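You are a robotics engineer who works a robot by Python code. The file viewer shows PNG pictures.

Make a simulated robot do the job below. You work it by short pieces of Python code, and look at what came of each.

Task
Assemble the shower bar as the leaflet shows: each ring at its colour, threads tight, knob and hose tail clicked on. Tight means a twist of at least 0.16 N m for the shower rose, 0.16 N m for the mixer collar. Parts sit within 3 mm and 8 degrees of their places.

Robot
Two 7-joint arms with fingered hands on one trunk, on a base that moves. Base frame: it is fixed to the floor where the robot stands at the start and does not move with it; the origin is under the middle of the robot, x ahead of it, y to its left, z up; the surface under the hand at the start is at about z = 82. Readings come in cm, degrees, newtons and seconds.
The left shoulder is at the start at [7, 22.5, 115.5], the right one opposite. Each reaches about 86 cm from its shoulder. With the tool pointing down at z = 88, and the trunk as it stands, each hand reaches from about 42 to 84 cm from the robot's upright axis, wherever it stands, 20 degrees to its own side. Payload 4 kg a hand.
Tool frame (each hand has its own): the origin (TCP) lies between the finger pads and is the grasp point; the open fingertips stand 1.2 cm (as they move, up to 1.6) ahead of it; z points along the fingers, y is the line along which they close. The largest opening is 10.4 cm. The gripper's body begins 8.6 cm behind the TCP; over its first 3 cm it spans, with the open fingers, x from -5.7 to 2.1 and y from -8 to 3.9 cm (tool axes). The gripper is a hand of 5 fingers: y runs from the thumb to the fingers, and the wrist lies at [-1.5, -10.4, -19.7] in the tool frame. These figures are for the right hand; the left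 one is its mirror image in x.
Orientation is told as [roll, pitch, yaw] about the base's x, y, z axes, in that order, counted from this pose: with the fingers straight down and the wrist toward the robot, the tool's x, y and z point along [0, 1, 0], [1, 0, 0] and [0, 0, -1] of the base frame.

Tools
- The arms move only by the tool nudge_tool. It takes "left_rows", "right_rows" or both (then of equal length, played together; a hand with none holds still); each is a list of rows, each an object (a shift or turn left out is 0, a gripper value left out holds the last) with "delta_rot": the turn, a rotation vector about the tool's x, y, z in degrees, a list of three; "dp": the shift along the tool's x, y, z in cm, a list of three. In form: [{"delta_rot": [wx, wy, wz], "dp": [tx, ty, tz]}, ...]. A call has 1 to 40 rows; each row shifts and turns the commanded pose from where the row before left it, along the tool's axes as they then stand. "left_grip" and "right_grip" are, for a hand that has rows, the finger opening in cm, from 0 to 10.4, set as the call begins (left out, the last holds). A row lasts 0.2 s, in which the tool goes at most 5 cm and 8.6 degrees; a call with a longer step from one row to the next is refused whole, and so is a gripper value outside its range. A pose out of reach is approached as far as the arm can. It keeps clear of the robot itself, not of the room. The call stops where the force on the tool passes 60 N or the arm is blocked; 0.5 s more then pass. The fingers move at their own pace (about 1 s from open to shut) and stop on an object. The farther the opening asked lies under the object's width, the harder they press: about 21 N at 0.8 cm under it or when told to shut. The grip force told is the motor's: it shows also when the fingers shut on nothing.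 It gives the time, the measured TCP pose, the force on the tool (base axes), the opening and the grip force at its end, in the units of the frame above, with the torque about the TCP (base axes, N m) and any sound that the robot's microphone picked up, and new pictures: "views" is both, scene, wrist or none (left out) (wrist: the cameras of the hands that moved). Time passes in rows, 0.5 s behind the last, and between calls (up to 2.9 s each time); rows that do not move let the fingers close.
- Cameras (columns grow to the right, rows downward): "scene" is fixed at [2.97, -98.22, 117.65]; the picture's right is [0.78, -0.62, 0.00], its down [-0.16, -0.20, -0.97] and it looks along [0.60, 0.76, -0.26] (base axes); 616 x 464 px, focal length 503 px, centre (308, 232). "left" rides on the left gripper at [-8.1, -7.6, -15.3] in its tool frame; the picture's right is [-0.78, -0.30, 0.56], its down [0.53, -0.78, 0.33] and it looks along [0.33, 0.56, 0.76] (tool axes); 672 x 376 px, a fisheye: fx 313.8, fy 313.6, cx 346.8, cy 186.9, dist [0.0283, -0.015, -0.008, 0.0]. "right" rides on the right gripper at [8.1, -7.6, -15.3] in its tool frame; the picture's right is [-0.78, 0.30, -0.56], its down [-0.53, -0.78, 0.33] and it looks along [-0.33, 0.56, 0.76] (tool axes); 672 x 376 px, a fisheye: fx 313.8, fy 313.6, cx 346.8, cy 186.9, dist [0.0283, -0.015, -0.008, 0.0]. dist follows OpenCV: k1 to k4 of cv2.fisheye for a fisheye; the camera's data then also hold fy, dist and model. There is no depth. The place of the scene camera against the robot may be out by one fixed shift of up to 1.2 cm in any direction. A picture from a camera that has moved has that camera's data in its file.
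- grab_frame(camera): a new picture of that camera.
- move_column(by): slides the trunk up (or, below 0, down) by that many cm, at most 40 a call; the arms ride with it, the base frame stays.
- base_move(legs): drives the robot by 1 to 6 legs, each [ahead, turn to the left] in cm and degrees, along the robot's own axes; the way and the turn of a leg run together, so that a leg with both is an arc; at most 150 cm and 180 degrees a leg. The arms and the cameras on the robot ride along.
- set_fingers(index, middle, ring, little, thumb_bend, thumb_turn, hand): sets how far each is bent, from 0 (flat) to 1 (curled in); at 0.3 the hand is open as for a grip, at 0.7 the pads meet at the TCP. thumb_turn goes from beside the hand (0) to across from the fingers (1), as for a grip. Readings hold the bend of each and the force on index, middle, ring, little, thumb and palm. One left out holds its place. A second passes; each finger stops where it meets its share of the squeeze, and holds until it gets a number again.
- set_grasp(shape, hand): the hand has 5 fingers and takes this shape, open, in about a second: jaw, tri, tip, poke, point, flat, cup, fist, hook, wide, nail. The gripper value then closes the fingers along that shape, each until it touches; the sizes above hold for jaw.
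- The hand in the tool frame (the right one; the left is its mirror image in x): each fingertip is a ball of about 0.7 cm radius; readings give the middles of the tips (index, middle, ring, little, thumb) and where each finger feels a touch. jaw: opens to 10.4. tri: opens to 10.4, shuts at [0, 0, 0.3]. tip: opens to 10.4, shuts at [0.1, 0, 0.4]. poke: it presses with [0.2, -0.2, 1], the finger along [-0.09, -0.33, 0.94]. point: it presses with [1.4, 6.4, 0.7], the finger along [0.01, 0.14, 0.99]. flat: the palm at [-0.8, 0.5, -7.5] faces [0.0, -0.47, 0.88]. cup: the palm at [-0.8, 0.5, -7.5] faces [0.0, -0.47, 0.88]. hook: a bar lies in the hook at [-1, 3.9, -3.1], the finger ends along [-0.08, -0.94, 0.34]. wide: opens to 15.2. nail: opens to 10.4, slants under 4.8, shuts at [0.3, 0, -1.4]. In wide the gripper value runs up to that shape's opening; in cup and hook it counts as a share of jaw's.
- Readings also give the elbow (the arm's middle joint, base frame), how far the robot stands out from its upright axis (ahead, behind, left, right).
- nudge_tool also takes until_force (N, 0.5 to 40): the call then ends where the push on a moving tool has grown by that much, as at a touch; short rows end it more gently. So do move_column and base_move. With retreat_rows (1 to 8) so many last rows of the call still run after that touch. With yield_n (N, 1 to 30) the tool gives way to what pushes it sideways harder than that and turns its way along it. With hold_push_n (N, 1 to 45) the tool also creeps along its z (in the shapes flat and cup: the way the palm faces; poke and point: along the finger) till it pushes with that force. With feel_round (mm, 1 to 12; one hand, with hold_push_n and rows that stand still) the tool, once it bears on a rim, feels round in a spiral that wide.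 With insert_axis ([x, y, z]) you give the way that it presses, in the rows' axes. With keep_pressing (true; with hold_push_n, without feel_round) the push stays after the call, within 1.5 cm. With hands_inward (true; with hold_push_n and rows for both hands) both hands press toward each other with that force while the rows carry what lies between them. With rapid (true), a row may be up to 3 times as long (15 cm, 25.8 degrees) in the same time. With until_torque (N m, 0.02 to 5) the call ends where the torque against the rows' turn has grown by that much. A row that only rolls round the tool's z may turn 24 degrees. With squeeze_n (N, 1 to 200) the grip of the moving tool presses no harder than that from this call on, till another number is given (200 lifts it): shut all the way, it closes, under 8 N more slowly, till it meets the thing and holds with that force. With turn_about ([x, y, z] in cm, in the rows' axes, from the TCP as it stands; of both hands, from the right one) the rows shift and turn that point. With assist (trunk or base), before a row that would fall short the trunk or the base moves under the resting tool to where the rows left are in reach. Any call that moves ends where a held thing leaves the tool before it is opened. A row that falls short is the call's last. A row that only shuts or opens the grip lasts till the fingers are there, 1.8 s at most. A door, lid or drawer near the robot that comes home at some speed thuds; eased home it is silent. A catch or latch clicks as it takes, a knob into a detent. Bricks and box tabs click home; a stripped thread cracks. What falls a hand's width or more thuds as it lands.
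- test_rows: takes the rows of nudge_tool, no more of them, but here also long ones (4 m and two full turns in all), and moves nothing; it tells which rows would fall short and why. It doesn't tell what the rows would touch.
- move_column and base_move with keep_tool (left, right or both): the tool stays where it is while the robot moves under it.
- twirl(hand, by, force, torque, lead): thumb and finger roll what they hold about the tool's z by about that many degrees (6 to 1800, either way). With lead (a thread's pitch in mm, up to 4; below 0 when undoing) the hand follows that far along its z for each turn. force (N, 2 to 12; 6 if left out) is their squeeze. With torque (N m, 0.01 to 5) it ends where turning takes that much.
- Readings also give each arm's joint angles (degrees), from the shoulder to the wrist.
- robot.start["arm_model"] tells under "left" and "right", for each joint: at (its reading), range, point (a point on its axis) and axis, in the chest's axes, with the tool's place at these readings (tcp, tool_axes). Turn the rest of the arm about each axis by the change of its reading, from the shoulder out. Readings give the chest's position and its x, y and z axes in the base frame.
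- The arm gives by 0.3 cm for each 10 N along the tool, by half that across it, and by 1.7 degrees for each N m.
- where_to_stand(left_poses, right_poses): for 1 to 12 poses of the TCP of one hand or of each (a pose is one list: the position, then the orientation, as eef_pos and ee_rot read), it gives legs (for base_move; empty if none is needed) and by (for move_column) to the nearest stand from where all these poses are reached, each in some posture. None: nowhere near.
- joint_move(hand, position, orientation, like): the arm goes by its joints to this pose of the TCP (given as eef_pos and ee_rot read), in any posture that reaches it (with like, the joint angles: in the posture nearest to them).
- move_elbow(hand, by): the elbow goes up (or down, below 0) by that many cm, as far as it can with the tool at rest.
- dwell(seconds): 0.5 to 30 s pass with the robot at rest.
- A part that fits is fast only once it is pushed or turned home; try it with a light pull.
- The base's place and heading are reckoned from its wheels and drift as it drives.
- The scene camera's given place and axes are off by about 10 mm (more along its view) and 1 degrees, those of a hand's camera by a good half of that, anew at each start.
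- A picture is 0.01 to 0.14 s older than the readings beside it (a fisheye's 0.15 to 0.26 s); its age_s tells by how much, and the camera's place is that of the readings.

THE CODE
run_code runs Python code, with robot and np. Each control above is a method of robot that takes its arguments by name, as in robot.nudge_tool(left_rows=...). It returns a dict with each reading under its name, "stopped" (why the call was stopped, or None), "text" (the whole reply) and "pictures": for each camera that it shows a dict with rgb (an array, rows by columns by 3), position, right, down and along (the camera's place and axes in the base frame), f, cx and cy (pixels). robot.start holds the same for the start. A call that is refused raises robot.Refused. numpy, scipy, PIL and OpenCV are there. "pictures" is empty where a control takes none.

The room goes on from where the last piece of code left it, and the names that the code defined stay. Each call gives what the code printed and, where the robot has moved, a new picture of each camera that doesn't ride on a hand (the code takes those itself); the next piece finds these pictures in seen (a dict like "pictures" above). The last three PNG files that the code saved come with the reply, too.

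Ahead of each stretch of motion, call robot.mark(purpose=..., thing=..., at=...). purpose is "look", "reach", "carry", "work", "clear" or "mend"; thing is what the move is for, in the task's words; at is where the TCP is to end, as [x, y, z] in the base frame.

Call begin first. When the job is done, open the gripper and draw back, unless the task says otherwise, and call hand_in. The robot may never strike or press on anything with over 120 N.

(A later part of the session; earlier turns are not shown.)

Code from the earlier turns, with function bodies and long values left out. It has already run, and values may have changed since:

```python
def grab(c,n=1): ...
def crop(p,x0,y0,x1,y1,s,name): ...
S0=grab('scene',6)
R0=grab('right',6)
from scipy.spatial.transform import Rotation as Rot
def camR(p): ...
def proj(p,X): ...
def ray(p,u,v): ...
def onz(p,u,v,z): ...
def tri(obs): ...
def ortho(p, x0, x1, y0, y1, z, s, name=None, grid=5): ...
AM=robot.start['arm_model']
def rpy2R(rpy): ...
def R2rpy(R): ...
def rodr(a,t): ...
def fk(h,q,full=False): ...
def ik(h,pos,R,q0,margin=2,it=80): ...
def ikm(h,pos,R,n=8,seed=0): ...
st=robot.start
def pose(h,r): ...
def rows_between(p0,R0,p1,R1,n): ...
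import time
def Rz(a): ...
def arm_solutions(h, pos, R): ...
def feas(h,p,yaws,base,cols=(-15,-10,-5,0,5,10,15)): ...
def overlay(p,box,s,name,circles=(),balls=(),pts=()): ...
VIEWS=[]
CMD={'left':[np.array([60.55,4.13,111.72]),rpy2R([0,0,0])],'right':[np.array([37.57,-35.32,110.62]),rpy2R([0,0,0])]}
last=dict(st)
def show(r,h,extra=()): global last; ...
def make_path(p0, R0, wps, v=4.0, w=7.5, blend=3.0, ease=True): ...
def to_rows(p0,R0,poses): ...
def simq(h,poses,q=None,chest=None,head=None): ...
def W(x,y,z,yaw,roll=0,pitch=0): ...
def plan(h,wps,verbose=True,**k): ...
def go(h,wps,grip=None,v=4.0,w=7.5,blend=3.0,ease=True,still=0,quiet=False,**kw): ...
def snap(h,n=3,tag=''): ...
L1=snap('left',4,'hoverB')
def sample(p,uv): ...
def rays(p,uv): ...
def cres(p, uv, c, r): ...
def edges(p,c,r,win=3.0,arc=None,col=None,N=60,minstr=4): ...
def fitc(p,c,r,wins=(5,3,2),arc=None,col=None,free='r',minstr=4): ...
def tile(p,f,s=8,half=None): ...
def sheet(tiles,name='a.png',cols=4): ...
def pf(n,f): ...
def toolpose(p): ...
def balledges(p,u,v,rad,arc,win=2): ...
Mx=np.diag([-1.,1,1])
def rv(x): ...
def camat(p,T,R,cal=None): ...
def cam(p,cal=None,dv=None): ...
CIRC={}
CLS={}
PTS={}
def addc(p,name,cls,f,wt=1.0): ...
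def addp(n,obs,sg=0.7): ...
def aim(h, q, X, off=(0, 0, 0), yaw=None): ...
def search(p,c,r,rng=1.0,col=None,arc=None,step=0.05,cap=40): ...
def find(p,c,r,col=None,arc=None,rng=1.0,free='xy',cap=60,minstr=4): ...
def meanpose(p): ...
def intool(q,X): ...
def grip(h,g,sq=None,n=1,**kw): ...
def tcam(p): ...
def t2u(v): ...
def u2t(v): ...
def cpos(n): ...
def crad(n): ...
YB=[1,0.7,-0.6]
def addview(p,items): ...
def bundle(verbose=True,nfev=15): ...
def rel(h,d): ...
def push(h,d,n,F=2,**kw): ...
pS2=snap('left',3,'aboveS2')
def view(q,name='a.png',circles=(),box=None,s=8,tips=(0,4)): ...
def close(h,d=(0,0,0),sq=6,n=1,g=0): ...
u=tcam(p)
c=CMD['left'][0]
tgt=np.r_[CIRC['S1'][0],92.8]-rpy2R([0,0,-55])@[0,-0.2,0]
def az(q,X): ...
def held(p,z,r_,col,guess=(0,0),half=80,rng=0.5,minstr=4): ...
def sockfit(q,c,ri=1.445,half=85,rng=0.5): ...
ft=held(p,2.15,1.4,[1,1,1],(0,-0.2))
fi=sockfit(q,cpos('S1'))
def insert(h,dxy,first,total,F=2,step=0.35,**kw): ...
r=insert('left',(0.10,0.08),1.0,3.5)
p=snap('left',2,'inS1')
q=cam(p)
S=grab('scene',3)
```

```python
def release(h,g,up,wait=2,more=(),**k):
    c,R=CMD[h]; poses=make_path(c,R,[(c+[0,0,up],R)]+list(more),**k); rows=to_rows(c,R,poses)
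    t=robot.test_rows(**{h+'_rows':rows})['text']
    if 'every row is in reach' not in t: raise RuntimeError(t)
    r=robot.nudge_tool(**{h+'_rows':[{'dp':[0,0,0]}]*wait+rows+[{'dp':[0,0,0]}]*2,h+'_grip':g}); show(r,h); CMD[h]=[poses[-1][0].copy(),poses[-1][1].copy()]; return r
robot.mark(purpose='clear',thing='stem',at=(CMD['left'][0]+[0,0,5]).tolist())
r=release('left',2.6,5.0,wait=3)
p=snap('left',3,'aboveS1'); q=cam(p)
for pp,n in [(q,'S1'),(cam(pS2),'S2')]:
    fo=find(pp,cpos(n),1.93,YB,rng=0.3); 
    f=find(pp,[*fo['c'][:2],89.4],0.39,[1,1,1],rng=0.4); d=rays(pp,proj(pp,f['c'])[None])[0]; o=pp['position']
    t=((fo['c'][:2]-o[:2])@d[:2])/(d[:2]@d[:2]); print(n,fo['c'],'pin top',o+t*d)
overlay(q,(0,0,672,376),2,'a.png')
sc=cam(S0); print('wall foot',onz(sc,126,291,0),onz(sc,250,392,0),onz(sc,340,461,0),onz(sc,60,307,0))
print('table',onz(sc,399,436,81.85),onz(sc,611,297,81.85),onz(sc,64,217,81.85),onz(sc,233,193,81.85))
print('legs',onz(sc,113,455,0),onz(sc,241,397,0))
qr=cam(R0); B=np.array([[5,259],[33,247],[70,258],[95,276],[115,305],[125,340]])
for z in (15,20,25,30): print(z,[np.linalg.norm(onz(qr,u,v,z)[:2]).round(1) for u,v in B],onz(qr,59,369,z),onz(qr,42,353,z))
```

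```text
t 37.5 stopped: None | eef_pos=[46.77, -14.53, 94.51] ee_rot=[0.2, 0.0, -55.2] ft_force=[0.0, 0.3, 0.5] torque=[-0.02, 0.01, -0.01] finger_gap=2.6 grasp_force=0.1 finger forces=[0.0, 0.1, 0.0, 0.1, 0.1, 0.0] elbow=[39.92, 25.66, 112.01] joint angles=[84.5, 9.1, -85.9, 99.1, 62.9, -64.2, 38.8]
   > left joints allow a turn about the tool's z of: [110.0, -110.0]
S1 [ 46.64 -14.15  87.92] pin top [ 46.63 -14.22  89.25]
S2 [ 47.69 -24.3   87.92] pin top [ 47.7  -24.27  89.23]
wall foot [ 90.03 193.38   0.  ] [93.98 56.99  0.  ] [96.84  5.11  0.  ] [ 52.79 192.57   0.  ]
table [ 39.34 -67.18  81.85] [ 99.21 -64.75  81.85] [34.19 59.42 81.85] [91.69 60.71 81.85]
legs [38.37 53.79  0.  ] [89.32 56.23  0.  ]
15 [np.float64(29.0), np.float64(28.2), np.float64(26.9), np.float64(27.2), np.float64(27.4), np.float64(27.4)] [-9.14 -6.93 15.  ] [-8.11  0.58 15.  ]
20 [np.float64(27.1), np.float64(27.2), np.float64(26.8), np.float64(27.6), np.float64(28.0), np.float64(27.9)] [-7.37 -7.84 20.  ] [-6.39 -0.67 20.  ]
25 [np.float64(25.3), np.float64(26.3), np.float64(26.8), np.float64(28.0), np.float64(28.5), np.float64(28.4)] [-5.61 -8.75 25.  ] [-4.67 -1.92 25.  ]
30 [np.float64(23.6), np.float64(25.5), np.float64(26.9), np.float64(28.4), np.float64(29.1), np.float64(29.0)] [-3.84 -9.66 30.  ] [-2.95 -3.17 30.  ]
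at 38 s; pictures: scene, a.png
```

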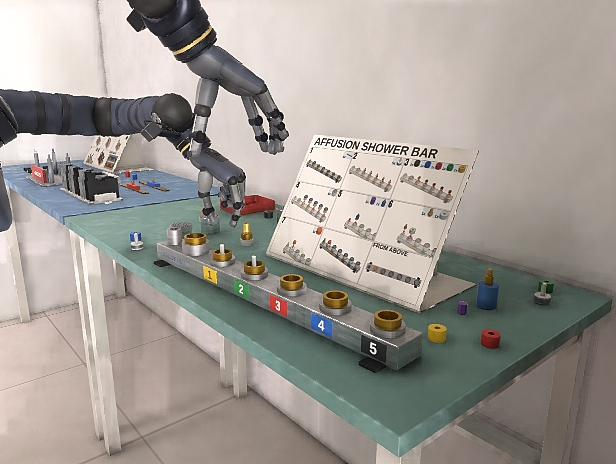

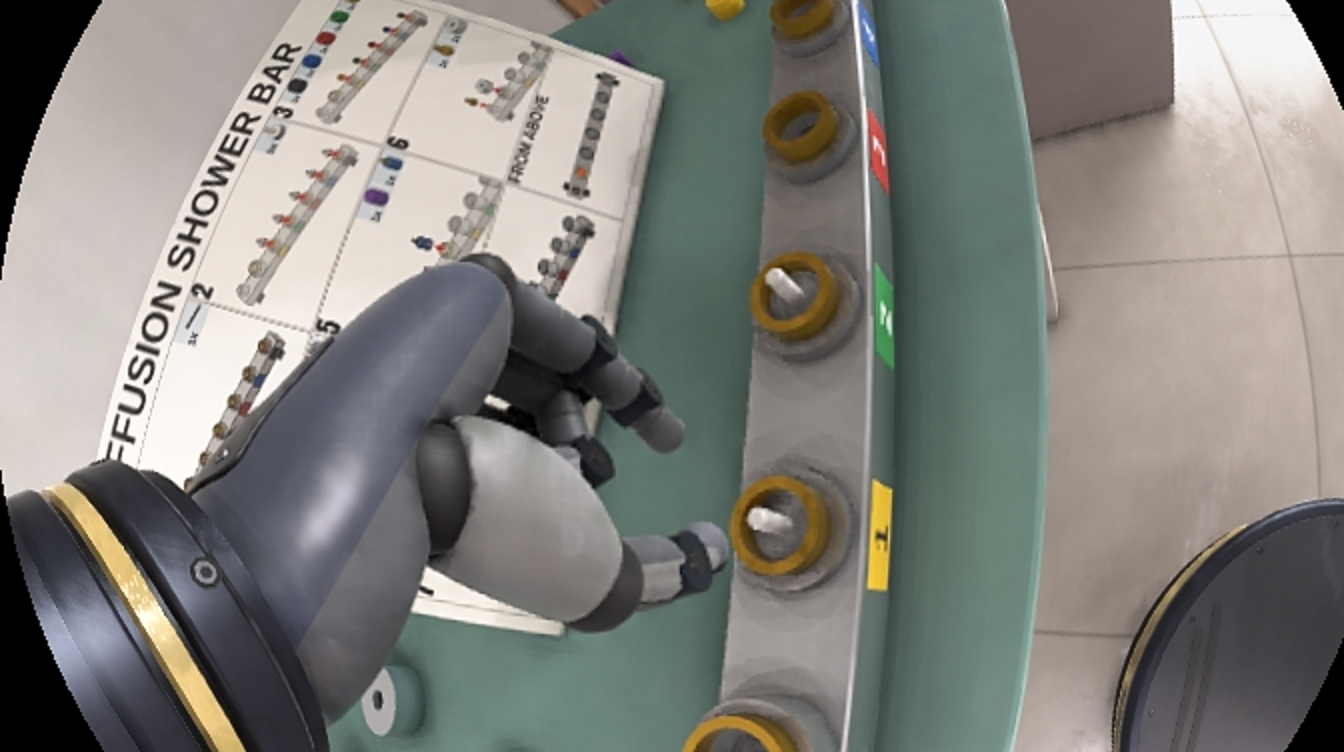

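```python
print('panel',onz(q,517,70,0),onz(q,587,51,0))
qC=cam([v for v in VIEWS if v['tag']=='hoverC'][0])
print('rose5',onz(qC,228,122,86.07),'gusset foot',onz(qC,294,151,82.2),onz(qC,364,112,82.2),'base corner',onz(qC,287,145,82.2))
g0=onz(qC,294,151,82.2); d=ray(qC,241,88); t=(g0[1]-0.3-qC['position'][1])/d[1]; print('gusset edge pt',qC['position']+t*d)
Rt0=fk('left',np.zeros(7))[1]; My=np.diag([1.,-1,1])
RG=np.array(AM['left']['range'],float)
def Ry(a): return Rot.from_euler('y',a,degrees=True).as_matrix()
def aik(h,pos,R,dphi=10):
    # chest frame -> array of joint solutions, elbows, wrist
    if h=='right': pos=My@pos; R=My@R@Mx
    S=np.array([6.98,22.5,0]); Wp=pos+R@np.array([1.5,-10.45,-19.7]); d=Wp-S; L=np.linalg.norm(d)
    a,b=np.hypot(2,33),np.hypot(2,31)
    if L>=a+b-0.02: return None
    q4=np.degrees(np.arccos((L*L-a*a-b*b)/(2*a*b))+np.arctan2(2,33)+np.arctan2(2,31))
    if q4>144: return None
    e0=np.array([2,0,-33.]); w0=e0+Ry(-q4)@np.array([-2,0,-31.]); n0=w0/L; n=d/L
    ax=np.cross(n0,n); A=Rot.from_rotvec(ax/np.linalg.norm(ax)*np.arctan2(np.linalg.norm(ax),n0@n))
    ph=np.radians(np.arange(0,360,dphi)); R3=Rot.from_rotvec(ph[:,None]*n)*A; E=S+R3.apply(e0)
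    s=R3.as_euler('YXZ',degrees=True)*[-1,1,1]; wr=((R3*Rot.from_matrix(Ry(-q4))).inv()*Rot.from_matrix(R@Rt0.T)).as_euler('ZYZ',degrees=True)*[1,-1,1]
    wrap=lambda x:(x+180)%360-180
    s2=wrap(s*[1,-1,1]+180); wr2=wrap(wr*[1,-1,1]+[180,0,180])
    Q=np.vstack([np.c_[x,np.full(len(ph),q4),y] for x in (s,s2) for y in (wr,wr2)]); E=np.vstack([E]*4)
    mg=np.minimum(Q-RG[:,0],RG[:,1]-Q); k=(mg>=0).all(1)
    if h=='right': E=E@My; Wp=My@Wp
    return Q[k],E[k],Wp,mg[k]
T_,R_=fk('right',st['right_joint angles']); Q,E,Wp,mg=aik('right',T_,R_,2); print(Q[np.abs(Q-st['right_joint angles']).sum(1).argmin()])
LBL=np.array([62.17,-5.78,81.9]); LU=np.array([77.07,-4.55,108.24])-LBL; LV=np.array([80.55,-46.45,108.29])-np.array([77.07,-4.55,108.24])
def sd_rect(P,o,U,V):
    lu,lv=np.linalg.norm(U),np.linalg.norm(V); u,v=U/lu,V/lv; D=P-o
    a=np.clip(D@u,0,lu); b=np.clip(D@v,0,lv); return np.linalg.norm(D-a[...,None]*u-b[...,None]*v,axis=-1)
GP=[]
for fy in (0.19,0.81):
    o=LBL+LV*fy; bk=np.array([np.cos(0.083),np.sin(0.083),0])*19
    GP+= [o+a*bk+b*LU*0.85 for a in np.linspace(0,1,13) for b in np.linspace(0,1,17) if a+b<=1.001]
from scipy.spatial import cKDTree
GT=cKDTree(np.array(GP))
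def sd_env(P):
    d=np.stack([sd_rect(P,LBL+[0.3,0,0],LU,LV)-0.4, GT.query(P)[0]-0.3, (96.5-0.038*P[...,1])-P[...,0]])
    return d
def hand_pts(h,gap=4.0):
    s=1 if h=='left' else -1
    pts=[(1.5,-10.45,-19.7,4.2),(1.5,-8.5,-17,4.0),(1.5,-6.5,-14.3,3.6),(0,-3,-12,2.8),(3,-3,-12,2.8),(0,1.5,-9.5,2.2),(3.6,1.5,-9.5,2.2),(-8.3,-7.9,-15.5,2.2),(-5,-8.3,-16.5,2.2),
         (0,gap/2+2.5,-5,1.2),(4.6,3.8,-5.5,1.2),(2.5,4.2,-5,1.2),(0,gap/2+0.7,0.3,0.8),(0,-gap/2-0.7,0.3,0.8),(0,-gap/2-2.3,-3,1.2),(0,-4.8,-7,1.8)]
    P=np.array(pts); P[:,0]*=s; return P[:,:3],P[:,3]
def arm_clear(Sh,E,Wp):
    t=np.linspace(0,1,9)[None,:,None]
    P=np.concatenate([Sh+(E[:,None]-Sh)*t,E[:,None]+(Wp-E[:,None])*t],1); rad=np.r_[[4.6]*9,4.7,[4.1]*8]
    d=sd_env(P).min(0)-rad
    top=np.where(P[...,0]>32,P[...,2]-rad-92,99)
    return np.minimum(d,top+2).min(1),P,rad
def evalpose(h,p,R,base,col,gap=4.0,dphi=10):
    Rb=Rz(base[2]); ch=np.array([base[0],base[1],115.45+col]); s=aik(h,Rb.T@(p-ch),Rb.T@R,dphi)
    if s is None or len(s[0])==0: return None
    Q,E,Wp,mg=s; k=Q[:,5]<0; Q,E,mg=Q[k],E[k],mg[k]
    if len(Q)==0: return None
    Sh=ch+Rb@[6.98,22.5*(1 if h=='left' else -1),0]; Ew=ch+E@Rb.T
    c,P,rad=arm_clear(Sh,Ew,ch+Rb@Wp)
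    Pc=(P[:,4:]-ch)@Rb; dd=np.maximum(np.abs(Pc-[1,0,-3])-[13.5,14,14.5],0); cs=(np.linalg.norm(dd,axis=2)-rad[4:]).min(1)
    hp,hr=hand_pts(h,gap); H=p+hp@R.T; chand=(sd_env(H).min(0)-hr).min()
    Hc=(H-ch)@Rb; cs=np.minimum(cs,(np.linalg.norm(np.maximum(np.abs(Hc-[1,0,-3])-[13.5,14,14.5],0),axis=1)-hr).min())
    return dict(Q=Q,E=Ew,arm=c,hand=chand,self=cs,mg=mg.min(1))
def best(h,p,base,cols,yaws,gap=4.0,leans=((0,0),)):
    b=None
    for col in cols:
        for yaw in yaws:
            for ro,pi in leans:
                e=evalpose(h,np.array(p,float),rpy2R([ro,pi,yaw]),base,col,gap)
                if e is None: continue
                sc=np.minimum.reduce([np.minimum(e['arm'],6),np.full(len(e['arm']),min(e['hand']+1,6)),e['self']+1,e['mg']/3])+0.002*e['mg']
                i=sc.argmax()
                if b is None or sc[i]>b[0]: b=(round(float(sc[i]),1),col,yaw,(ro,pi),round(float(e['arm'][i]),1),round(float(e['hand']),1),e['Q'][i].round(0).astype(int).tolist(),e['E'][i].round(0).astype(int).tolist())
    return b
for base in [(20,-25,0),(25,-25,0),(30,-25,0),(25,-25,-30),(25,-15,-30),(30,-15,-30),(30,-15,0),(30,-25,-30),(35,-25,-45)]:
    print(base,best('left',(90.5,-19.5,85.5),base,(0,10,20),range(-120,-29,10),gap=6.5))
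```

```text
panel [  44.94 -102.93    0.  ] [  12.31 -110.64    0.  ]
rose5 [ 89.74 -19.78  86.07] gusset foot [ 80.76 -12.65  82.2 ] [ 71.04 -13.19  82.2 ] base corner [ 81.91 -14.06  82.2 ]
gusset edge pt [ 77.68 -12.95  92.99]
[ 30.37 127.41 -15.02 133.84 106.61 -49.82  34.82]
(20, -25, 0) (-2.4, 10, -60, (0, 0), -2.4, -0.3, [78, 3, -126, 25, 157, -41, -65], [59, -2, 118])
(25, -25, 0) (-0.6, 10, -80, (0, 0), -0.6, 0.5, [86, -16, 146, 37, -96, -61, -110], [64, -11, 121])
(30, -25, 0) (1.5, 10, -80, (0, 0), 1.6, 0.5, [87, 17, -129, 61, 156, -34, -76], [69, 5, 123])
(25, -25, -30) (1.5, 20, -80, (0, 0), 1.5, 0.5, [50, 55, -82, 63, 124, -35, -72], [69, 6, 122])
(25, -15, -30) (1.6, 0, -80, (0, 0), 2.6, 0.5, [61, 57, -65, 85, 93, -55, -31], [71, 15, 107])
(30, -15, -30) (1.6, 20, -80, (0, 0), 2.6, 0.5, [39, 47, -64, 74, 87, -37, -42], [72, 13, 118])
(30, -15, 0) (1.5, 10, -80, (0, 0), 1.6, 0.5, [83, 5, -122, 52, 143, -34, -62], [70, 9, 120])
(30, -25, -30) (1.6, 0, -80, (0, 0), 2.6, 0.5, [19, 61, -15, 100, 84, -70, -35], [68, 12, 100])
(35, -25, -45) (1.6, 20, -80, (0, 0), 2.6, 0.5, [-18, 77, -28, 95, 115, -16, -62], [78, 9, 127])
at 38 s; pictures: none, as the robot has not moved
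```

```python
print('stemD',onz(cam(L1),399,5,83.07),'E',onz(cam(S0),350+1058/5.5-.5,250+250/5.5-.5,83.07),'green',onz(cam(S0),350+1080/5.5-.5,250+175/5.5-.5,83.6),'A',onz(cam(S0),110+188/7-.5,180+443/7-.5,83.07),'blue',onz(cam(S0),110+179/7-.5,180+372/7-.5,83.5))
print('cart',onz(cam(S0),350+754/5.5-.5,250+308/5.5-.5,81.85),'purple',onz(cam(S0),350+617/5.5-.5,250+347/5.5-.5,81.85))
SK={n:np.r_[CIRC[n][0]] for n in ['S1','S2','S3','S4','mix']}; SK['S5']=2*SK['S4']-SK['S3']; SK['in']=PTS['inlet'][:2]
OPS=[('left','D',(89,-6,85.2)),('left','S3',(*SK['S3'],90)),('left','S4',(*SK['S4'],90)),('left','S5',(*SK['S5'],90)),('left','S1',(*SK['S1'],90)),('left','S2',(*SK['S2'],90)),('left','blue',(42.5,24,83.5)),('left','black',(82.8,24.2,83.5)),('left','R4',(90,2.7,85.5)),
('right','E',(86.5,-57.5,85.2)),('right','green',(92,-54,83.5)),('right','S1',(*SK['S1'],90)),('right','S2',(*SK['S2'],90)),('right','S3',(*SK['S3'],90)),('right','S5',(*SK['S5'],90)),('right','red',(65.7,-61.2,83.5))]
def table(base,col,ops=OPS):
    out=[]
    for h,n,p in ops:
        ys=range(-120,61,15) if h=='left' else range(-60,121,15)
        b=best(h,p,base,(col,),ys); out.append('%s%s:%s'%(h[0],n,'--' if b is None else '%.0f@%d'%(b[0],b[2])))
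    print(base,col,' '.join(out))
t0=time.time()
for base in [(17,-27,0),(20,-27,0),(20,-22,-10),(23,-27,0)]:
    for col in (0,10,18): table(base,col)
print(time.time()-t0)
```

```text
stemD [87.82 -5.44 83.07] E [ 87.07 -57.88  83.07] green [ 92.77 -55.57  83.6 ] A [40.65 17.18 83.07] blue [43.   24.51 83.5 ]
cart [ 77.63 -52.99  81.85] purple [ 71.66 -52.09  81.85]
(17, -27, 0) 0 lD:2@-30 lS3:6@-120 lS4:6@-120 lS5:4@-90 lS1:4@-120 lS2:6@-120 lblue:6@-120 lblack:6@45 lR4:2@15 rE:6@45 rgreen:2@-15 rS1:6@105 rS2:6@120 rS3:6@120 rS5:6@120 rred:6@75
(17, -27, 0) 10 lD:2@-30 lS3:6@-120 lS4:6@-120 lS5:4@-75 lS1:6@-120 lS2:6@-105 lblue:6@-120 lblack:6@30 lR4:2@15 rE:6@45 rgreen:2@-15 rS1:6@105 rS2:6@120 rS3:6@120 rS5:6@105 rred:6@75
(17, -27, 0) 18 lD:1@-30 lS3:6@-120 lS4:6@-105 lS5:4@-90 lS1:6@-120 lS2:6@-120 lblue:6@-120 lblack:6@30 lR4:2@15 rE:6@30 rgreen:-- rS1:6@30 rS2:6@90 rS3:6@105 rS5:6@60 rred:6@90
(20, -27, 0) 0 lD:2@-75 lS3:6@-105 lS4:6@-120 lS5:4@-90 lS1:2@-120 lS2:4@-120 lblue:6@-120 lblack:6@45 lR4:2@15 rE:6@45 rgreen:2@-15 rS1:6@120 rS2:6@120 rS3:4@120 rS5:6@120 rred:6@30
(20, -27, 0) 10 lD:2@-30 lS3:6@-120 lS4:6@-120 lS5:4@-90 lS1:5@-120 lS2:6@-120 lblue:6@-120 lblack:6@60 lR4:2@15 rE:6@45 rgreen:2@-15 rS1:6@120 rS2:6@120 rS3:6@120 rS5:6@120 rred:6@75
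(20, -27, 0) 18 lD:2@-30 lS3:6@-120 lS4:6@-120 lS5:4@-90 lS1:6@-105 lS2:6@-120 lblue:6@-120 lblack:6@0 lR4:2@15 rE:6@45 rgreen:2@-15 rS1:6@60 rS2:6@105 rS3:6@120 rS5:6@75 rred:6@90
(20, -22, -10) 0 lD:2@-75 lS3:6@-105 lS4:6@-120 lS5:5@-90 lS1:0@60 lS2:3@-120 lblue:6@-120 lblack:6@45 lR4:2@15 rE:6@45 rgreen:2@-15 rS1:6@120 rS2:6@120 rS3:6@120 rS5:6@105 rred:6@60
(20, -22, -10) 10 lD:2@-75 lS3:6@-120 lS4:6@-120 lS5:5@-90 lS1:3@-120 lS2:6@-120 lblue:6@-120 lblack:6@45 lR4:2@15 rE:6@30 rgreen:2@-15 rS1:6@120 rS2:6@120 rS3:6@120 rS5:6@75 rred:6@75
(20, -22, -10) 18 lD:2@-75 lS3:6@-120 lS4:6@-120 lS5:4@-90 lS1:6@-120 lS2:6@-120 lblue:6@-45 lblack:6@60 lR4:2@15 rE:3@15 rgreen:-- rS1:6@60 rS2:6@90 rS3:6@90 rS5:6@45 rred:6@75
(23, -27, 0) 0 lD:2@-75 lS3:6@-120 lS4:6@-120 lS5:4@-90 lS1:0@-120 lS2:2@-120 lblue:6@-120 lblack:6@45 lR4:2@15 rE:6@60 rgreen:2@-15 rS1:5@120 rS2:4@120 rS3:2@120 rS5:5@120 rred:6@45
(23, -27, 0) 10 lD:2@-75 lS3:6@-120 lS4:6@-120 lS5:4@-90 lS1:3@-120 lS2:5@-120 lblue:6@-120 lblack:6@60 lR4:2@15 rE:6@60 rgreen:2@-15 rS1:5@120 rS2:6@120 rS3:5@120 rS5:6@120 rred:6@90
(23, -27, 0) 18 lD:2@-30 lS3:6@-120 lS4:6@-120 lS5:3@-90 lS1:6@-120 lS2:6@-105 lblue:6@-120 lblack:6@60 lR4:2@15 rE:6@45 rgreen:2@-15 rS1:6@75 rS2:6@120 rS3:6@120 rS5:6@90 rred:6@90
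8.626922607421875
at 38 s; pictures: none, as the robot has not moved
```

```python
addview(p,[('S1',YB),('S2',YB),('S3',YB)]); addview(pS2,[('S2',YB),('S3',YB)])
robot.mark(purpose='reach',thing='stem',at=[40.6,17.2,85.2])
wp=[W(42,9,94,-55),W(40.6,17.2,89.5,-55)]
_=plan('left',wp)
r=go('left',wp,still=2)
p=snap('left',3,'hoverA'); q=cam(p)
f=find(q,[40.6,17.2,83.07],1.4,[1,1,1],rng=1.5); pf('disc',f); print('in tool',intool(q,f['c']),q['T'],p['cmd'][0])
overlay(q,(0,0,672,376),2,'a.png',circles=[(f['c'],1.4),(cpos('mix'),2.24)],balls=[(q['T']+q['R']@np.array(q['tips'][i]),0.7) for i in (0,4)])
```

```text
aboveS1 S1 [ 46.64 -14.15  87.92] r 1.926 55/56 rms 0.29
aboveS1 S2 [ 47.78 -24.12  87.92] r 1.922 51/56 rms 0.25
aboveS1 S3 [ 48.81 -34.05  87.92] r 1.924 24/31 rms 0.26
aboveS2 S2 [ 47.69 -24.29  87.92] r 1.929 55/55 rms 0.19
aboveS2 S3 [ 48.82 -34.29  87.92] r 1.917 51/57 rms 0.27
rows 10 maxerr 0.00 min elbow z 111.9 end q [ 76.  70. -87. 132.  74. -49.   9.] elbow [ 20.  53. 112.]
every row is in reach
t 40.1 stopped: None | eef_pos=[40.58, 17.29, 89.71] ee_rot=[0.1, 0.0, -55.2] ft_force=[-0.4, 0.3, 1.0] torque=[-0.02, 0.01, -0.01] finger_gap=2.6 grasp_force=0.1 finger forces=[0.0, 0.0, 0.0, 0.0, 0.1, 0.0] elbow=[19.53, 52.83, 112.27] joint angles=[73.9, 70.3, -85.7, 131.9, 73.3, -49.0, 8.8]
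   > left joints allow a turn about the tool's z of: [200.0, -130.0]
disc [40.62 17.27 83.07] r 1.400 52/55 rms 0.23
in tool [ 0.   -0.03  6.5 ] [40.62 17.23 89.57] [40.6 17.2 89.5]
at 40 s; pictures: scene, a.png
```

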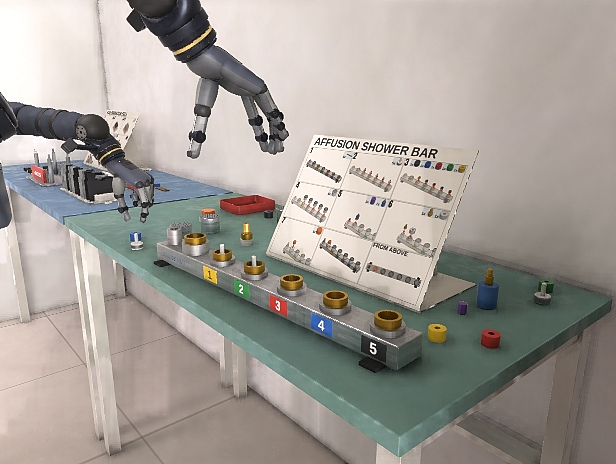

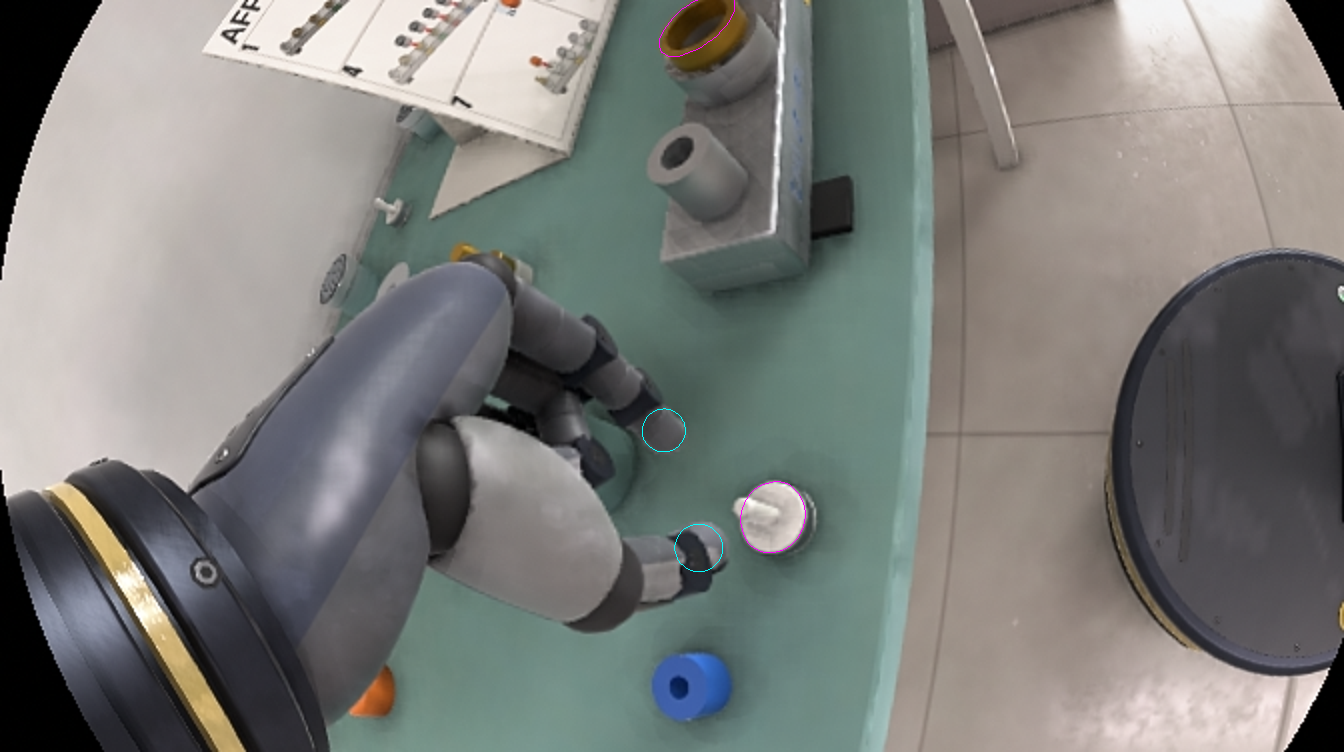

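```python
addc(p,'discA','disc',f); pA=p
def pick_stem(h,q,f,sq=6,x0=-0.03):
    tp,R=aim(h,q,[*f['c'][:2],CLS['disc'][0]+2.13+DZ[h]],(x0,-0.12,0))
    go(h,[(tp+[0,0,2],R),(tp,R)],v=2,blend=1,still=2)
    p=snap(h,3,'pre'); q=cam(p)
    f=find(q,f['c'],1.4,[1,1,1],rng=0.6); pf('disc',f); t=intool(q,f['c'])
    fp=find(q,[*f['c'][:2],f['c'][2]+2.38],0.39,[1,1,1],rng=0.25); t2=intool(q,fp['c']); print('disc',t,'pin',t2)
    e=(t[:2]+t2[:2])/2-[x0,-0.12]
    if f['n']<25 or np.abs(e).max()>0.45 or np.abs(t[:2]-t2[:2]).max()>0.2:
        view(q,circles=[(f['c'],1.4),(fp['c'],0.39)]); raise RuntimeError('not centred')
    close(h,(*e,0) if np.abs(e).max()>0.07 else (0,0,0),sq,n=5)
    p=snap(h,3,'grip'); ft=held(p,t[2],1.4,[1,1,1],(x0,-0.12)); print('held',ft['t'])
    q=cam(p); view(q,circles=[(q['T']+q['R']@ft['t'],1.4)]); return ft['t']
DZ={'left':0.0,'right':0.0}
HELD=pick_stem('left',q,f)
```

```text
t 41.3 stopped: None | eef_pos=[40.7, 17.18, 85.3] ee_rot=[0.2, 0.0, -55.2] ft_force=[-0.6, -0.7, -0.6] torque=[-0.03, 0.01, 0.02] finger_gap=2.6 grasp_force=0.0 finger forces=[0.0, 0.1, 0.0, 0.1, 0.0, 0.1] elbow=[20.24, 52.12, 111.01] joint angles=[72.3, 69.0, -91.9, 129.5, 67.0, -43.5, 10.0]
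   > left joints allow a turn about the tool's z of: [200.0, -130.0]
disc [40.56 17.26 83.07] r 1.400 44/52 rms 0.48
disc [-0.09 -0.15  2.11] pin [-0.12 -0.2  -0.27]
t 43.8 stopped: None | eef_pos=[40.68, 17.28, 85.2] ee_rot=[0.1, 0.0, -55.2] ft_force=[0.2, -0.6, 0.1] torque=[-0.03, 0.02, -0.02] finger_gap=0.14 grasp_force=5.8 finger forces=[6.1, 0.0, 0.0, 0.0, 6.0, 0.0] elbow=[19.94, 52.74, 110.68] joint angles=[72.0, 69.1, -91.9, 129.7, 66.6, -43.4, 10.2] fingertips=[[-0.09, 0.69, 0.53], [0.84, -0.25, -5.82], [2.48, -0.6, -6.46], [3.59, -0.59, -7.01], [0.0, -1.01, 0.31]] touch=[[-0.05, 0.32, 0.45], None, None, None, [0.12, -0.48, 0.3]]
   > left joints allow a turn about the tool's z of: [200.0, -130.0]
held [ 0.21 -0.07  2.11]
at 44 s; pictures: scene, a.png
```

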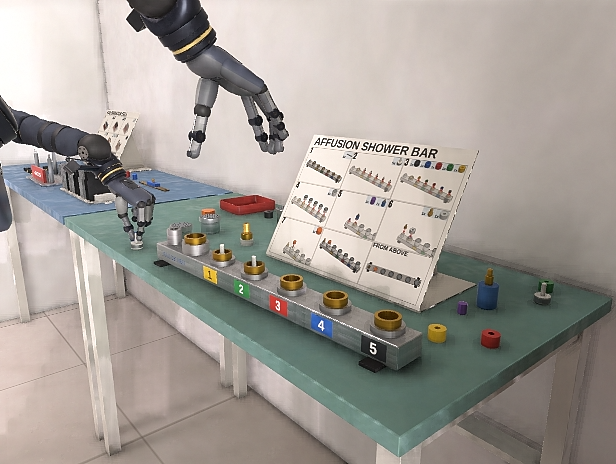

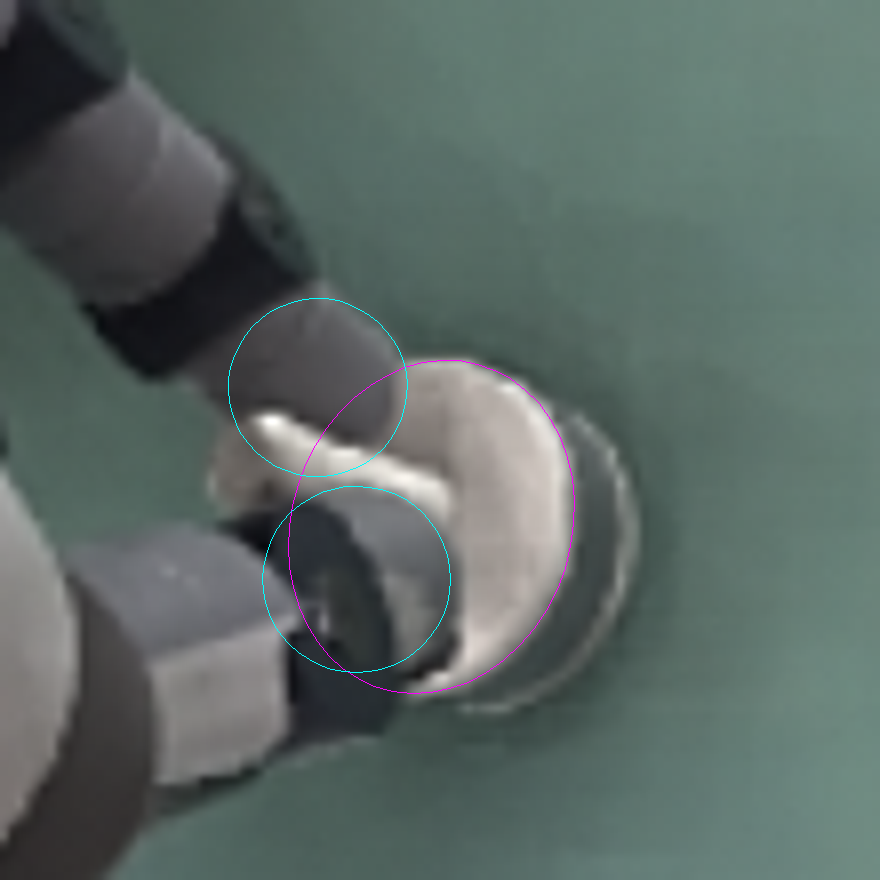

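```python
r=robot.dwell(seconds=1.0); show(r,'left',['fingertips','touch'])
p=snap('left',3,'grip'); ft=held(p,2.11,1.4,[1,1,1],(0.2,-0.1)); print('held',ft['t'])
q=cam(p); view(q,circles=[(q['T']+q['R']@ft['t'],1.4)])
```

```text
t 44.8 stopped: None | eef_pos=[40.68, 17.28, 85.2] ee_rot=[0.1, 0.0, -55.2] ft_force=[0.0, -0.2, -1.0] torque=[0.0, -0.03, -0.01] finger_gap=0.14 grasp_force=6.3 finger forces=[6.0, 0.0, 0.1, 0.0, 6.0, 0.0] elbow=[19.94, 52.74, 110.68] joint angles=[72.0, 69.1, -91.9, 129.7, 66.6, -43.4, 10.2] fingertips=[[-0.09, 0.69, 0.53], [0.84, -0.25, -5.82], [2.47, -0.43, -6.57], [3.8, -0.51, -6.95], [0.0, -1.01, 0.31]] touch=[[-0.03, 0.32, 0.43], None, None, None, [0.09, -0.47, 0.29]]
held [ 0.21 -0.07  2.11]
at 45 s; pictures: scene, a.png
```

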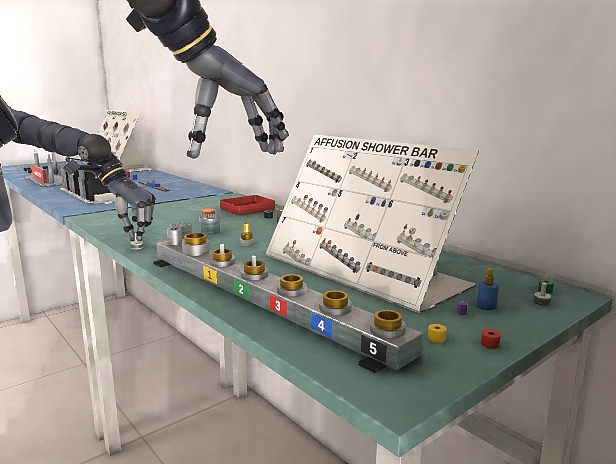

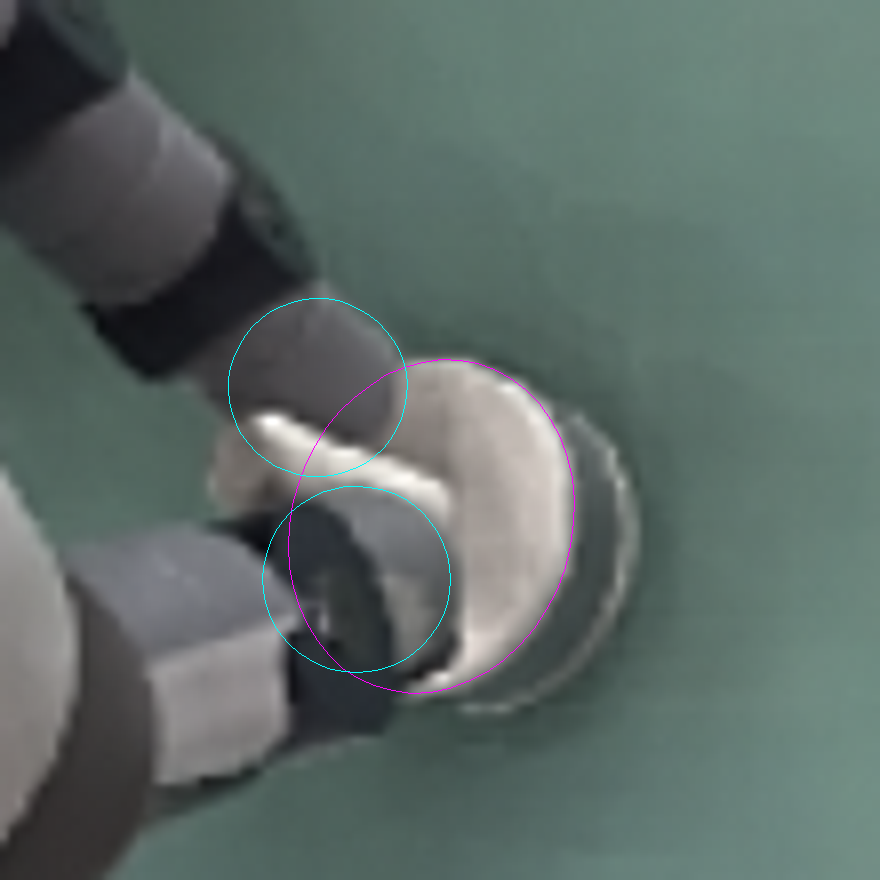

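```python
def column(by):
    r=robot.move_column(by=by); show(r,'left'); print(r['chest position'],r['trunk travel left (down, up)'])
    for h in CMD: CMD[h][0]=CMD[h][0]+[0,0,by]
    return r
def drive(legs,**k):
    b0=np.array(last['robot x, y, heading'],float); old={h:pose(h,last) for h in CMD}
    r=robot.base_move(legs=legs,**k); show(r,'left'); b1=np.array(r['robot x, y, heading'],float); print('base',b1,'chest',r['chest position'])
    for h in CMD:
        p1,R1=pose(h,r); CMD[h]=[p1,rpy2R([0,0,R2rpy(R1)[2]]) if np.abs(R2rpy(R1)[:2]).max()<0.6 else R1]
    return r
robot.mark(purpose='carry',thing='stem',at=[48.8,-34.1,89.3])
r=column(13)
r=drive([[0,-55.4],[33.4,0],[0,55.4]])
print(r['left_fingertips'],r.get('left_touch'),r['right_eef_pos'],r['right_ee_rot'],r['right_elbow'])
p=snap('left',3,'afterdrive'); q=cam(p); pr=snap('right',3,'afterdrive')
overlay(q,(0,0,672,376),2,'a.png',circles=[(cpos(n),crad(n)) for n in ['mix','S1','S2','S3','S4','collar']])
overlay(cam(pr),(0,0,672,376),2,'b.png',circles=[(cpos(n),crad(n)) for n in ['mix','S1','S2','S3','S4','collar']])
```

```text
t 47.0 stopped: None | eef_pos=[40.64, 17.34, 98.15] ee_rot=[0.1, 0.1, -55.2] ft_force=[0.5, 0.0, 0.0] torque=[0.01, 0.0, 0.03] finger_gap=0.14 grasp_force=6.5 finger forces=[6.1, 0.1, 0.0, 0.0, 6.1, 0.1] elbow=[19.83, 52.43, 124.03] joint angles=[70.9, 69.0, -91.2, 129.5, 66.2, -43.3, 10.0]
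[0.11, -0.07, 128.58] [-78.0, 16.0]
t 54.3 stopped: None | eef_pos=[59.84, -9.17, 98.18] ee_rot=[0.0, -0.1, -54.5] ft_force=[0.1, -0.9, -0.4] torque=[0.02, 0.0, 0.0] finger_gap=0.08 grasp_force=5.9 finger forces=[5.8, 0.0, 0.0, 0.0, 5.6, 0.0] elbow=[39.16, 26.15, 123.96] joint angles=[70.7, 69.2, -91.0, 129.6, 66.0, -43.2, 10.4]
base [ 19.62 -26.61   0.4 ] chest [19.4, -26.68, 128.58]
[[-0.06, 0.72, 0.37], [0.84, -0.25, -5.82], [2.57, -0.39, -6.63], [3.8, -0.51, -6.95], [-0.15, -1.02, 0.3]] [[-0.01, 0.28, 0.41], None, None, None, [0.0, -0.59, 0.34]] [57.25, -61.67, 123.57] [0.0, 0.0, 0.4] [18.44, -75.58, 146.58]
at 54 s; pictures: scene, a.png, b.png
```

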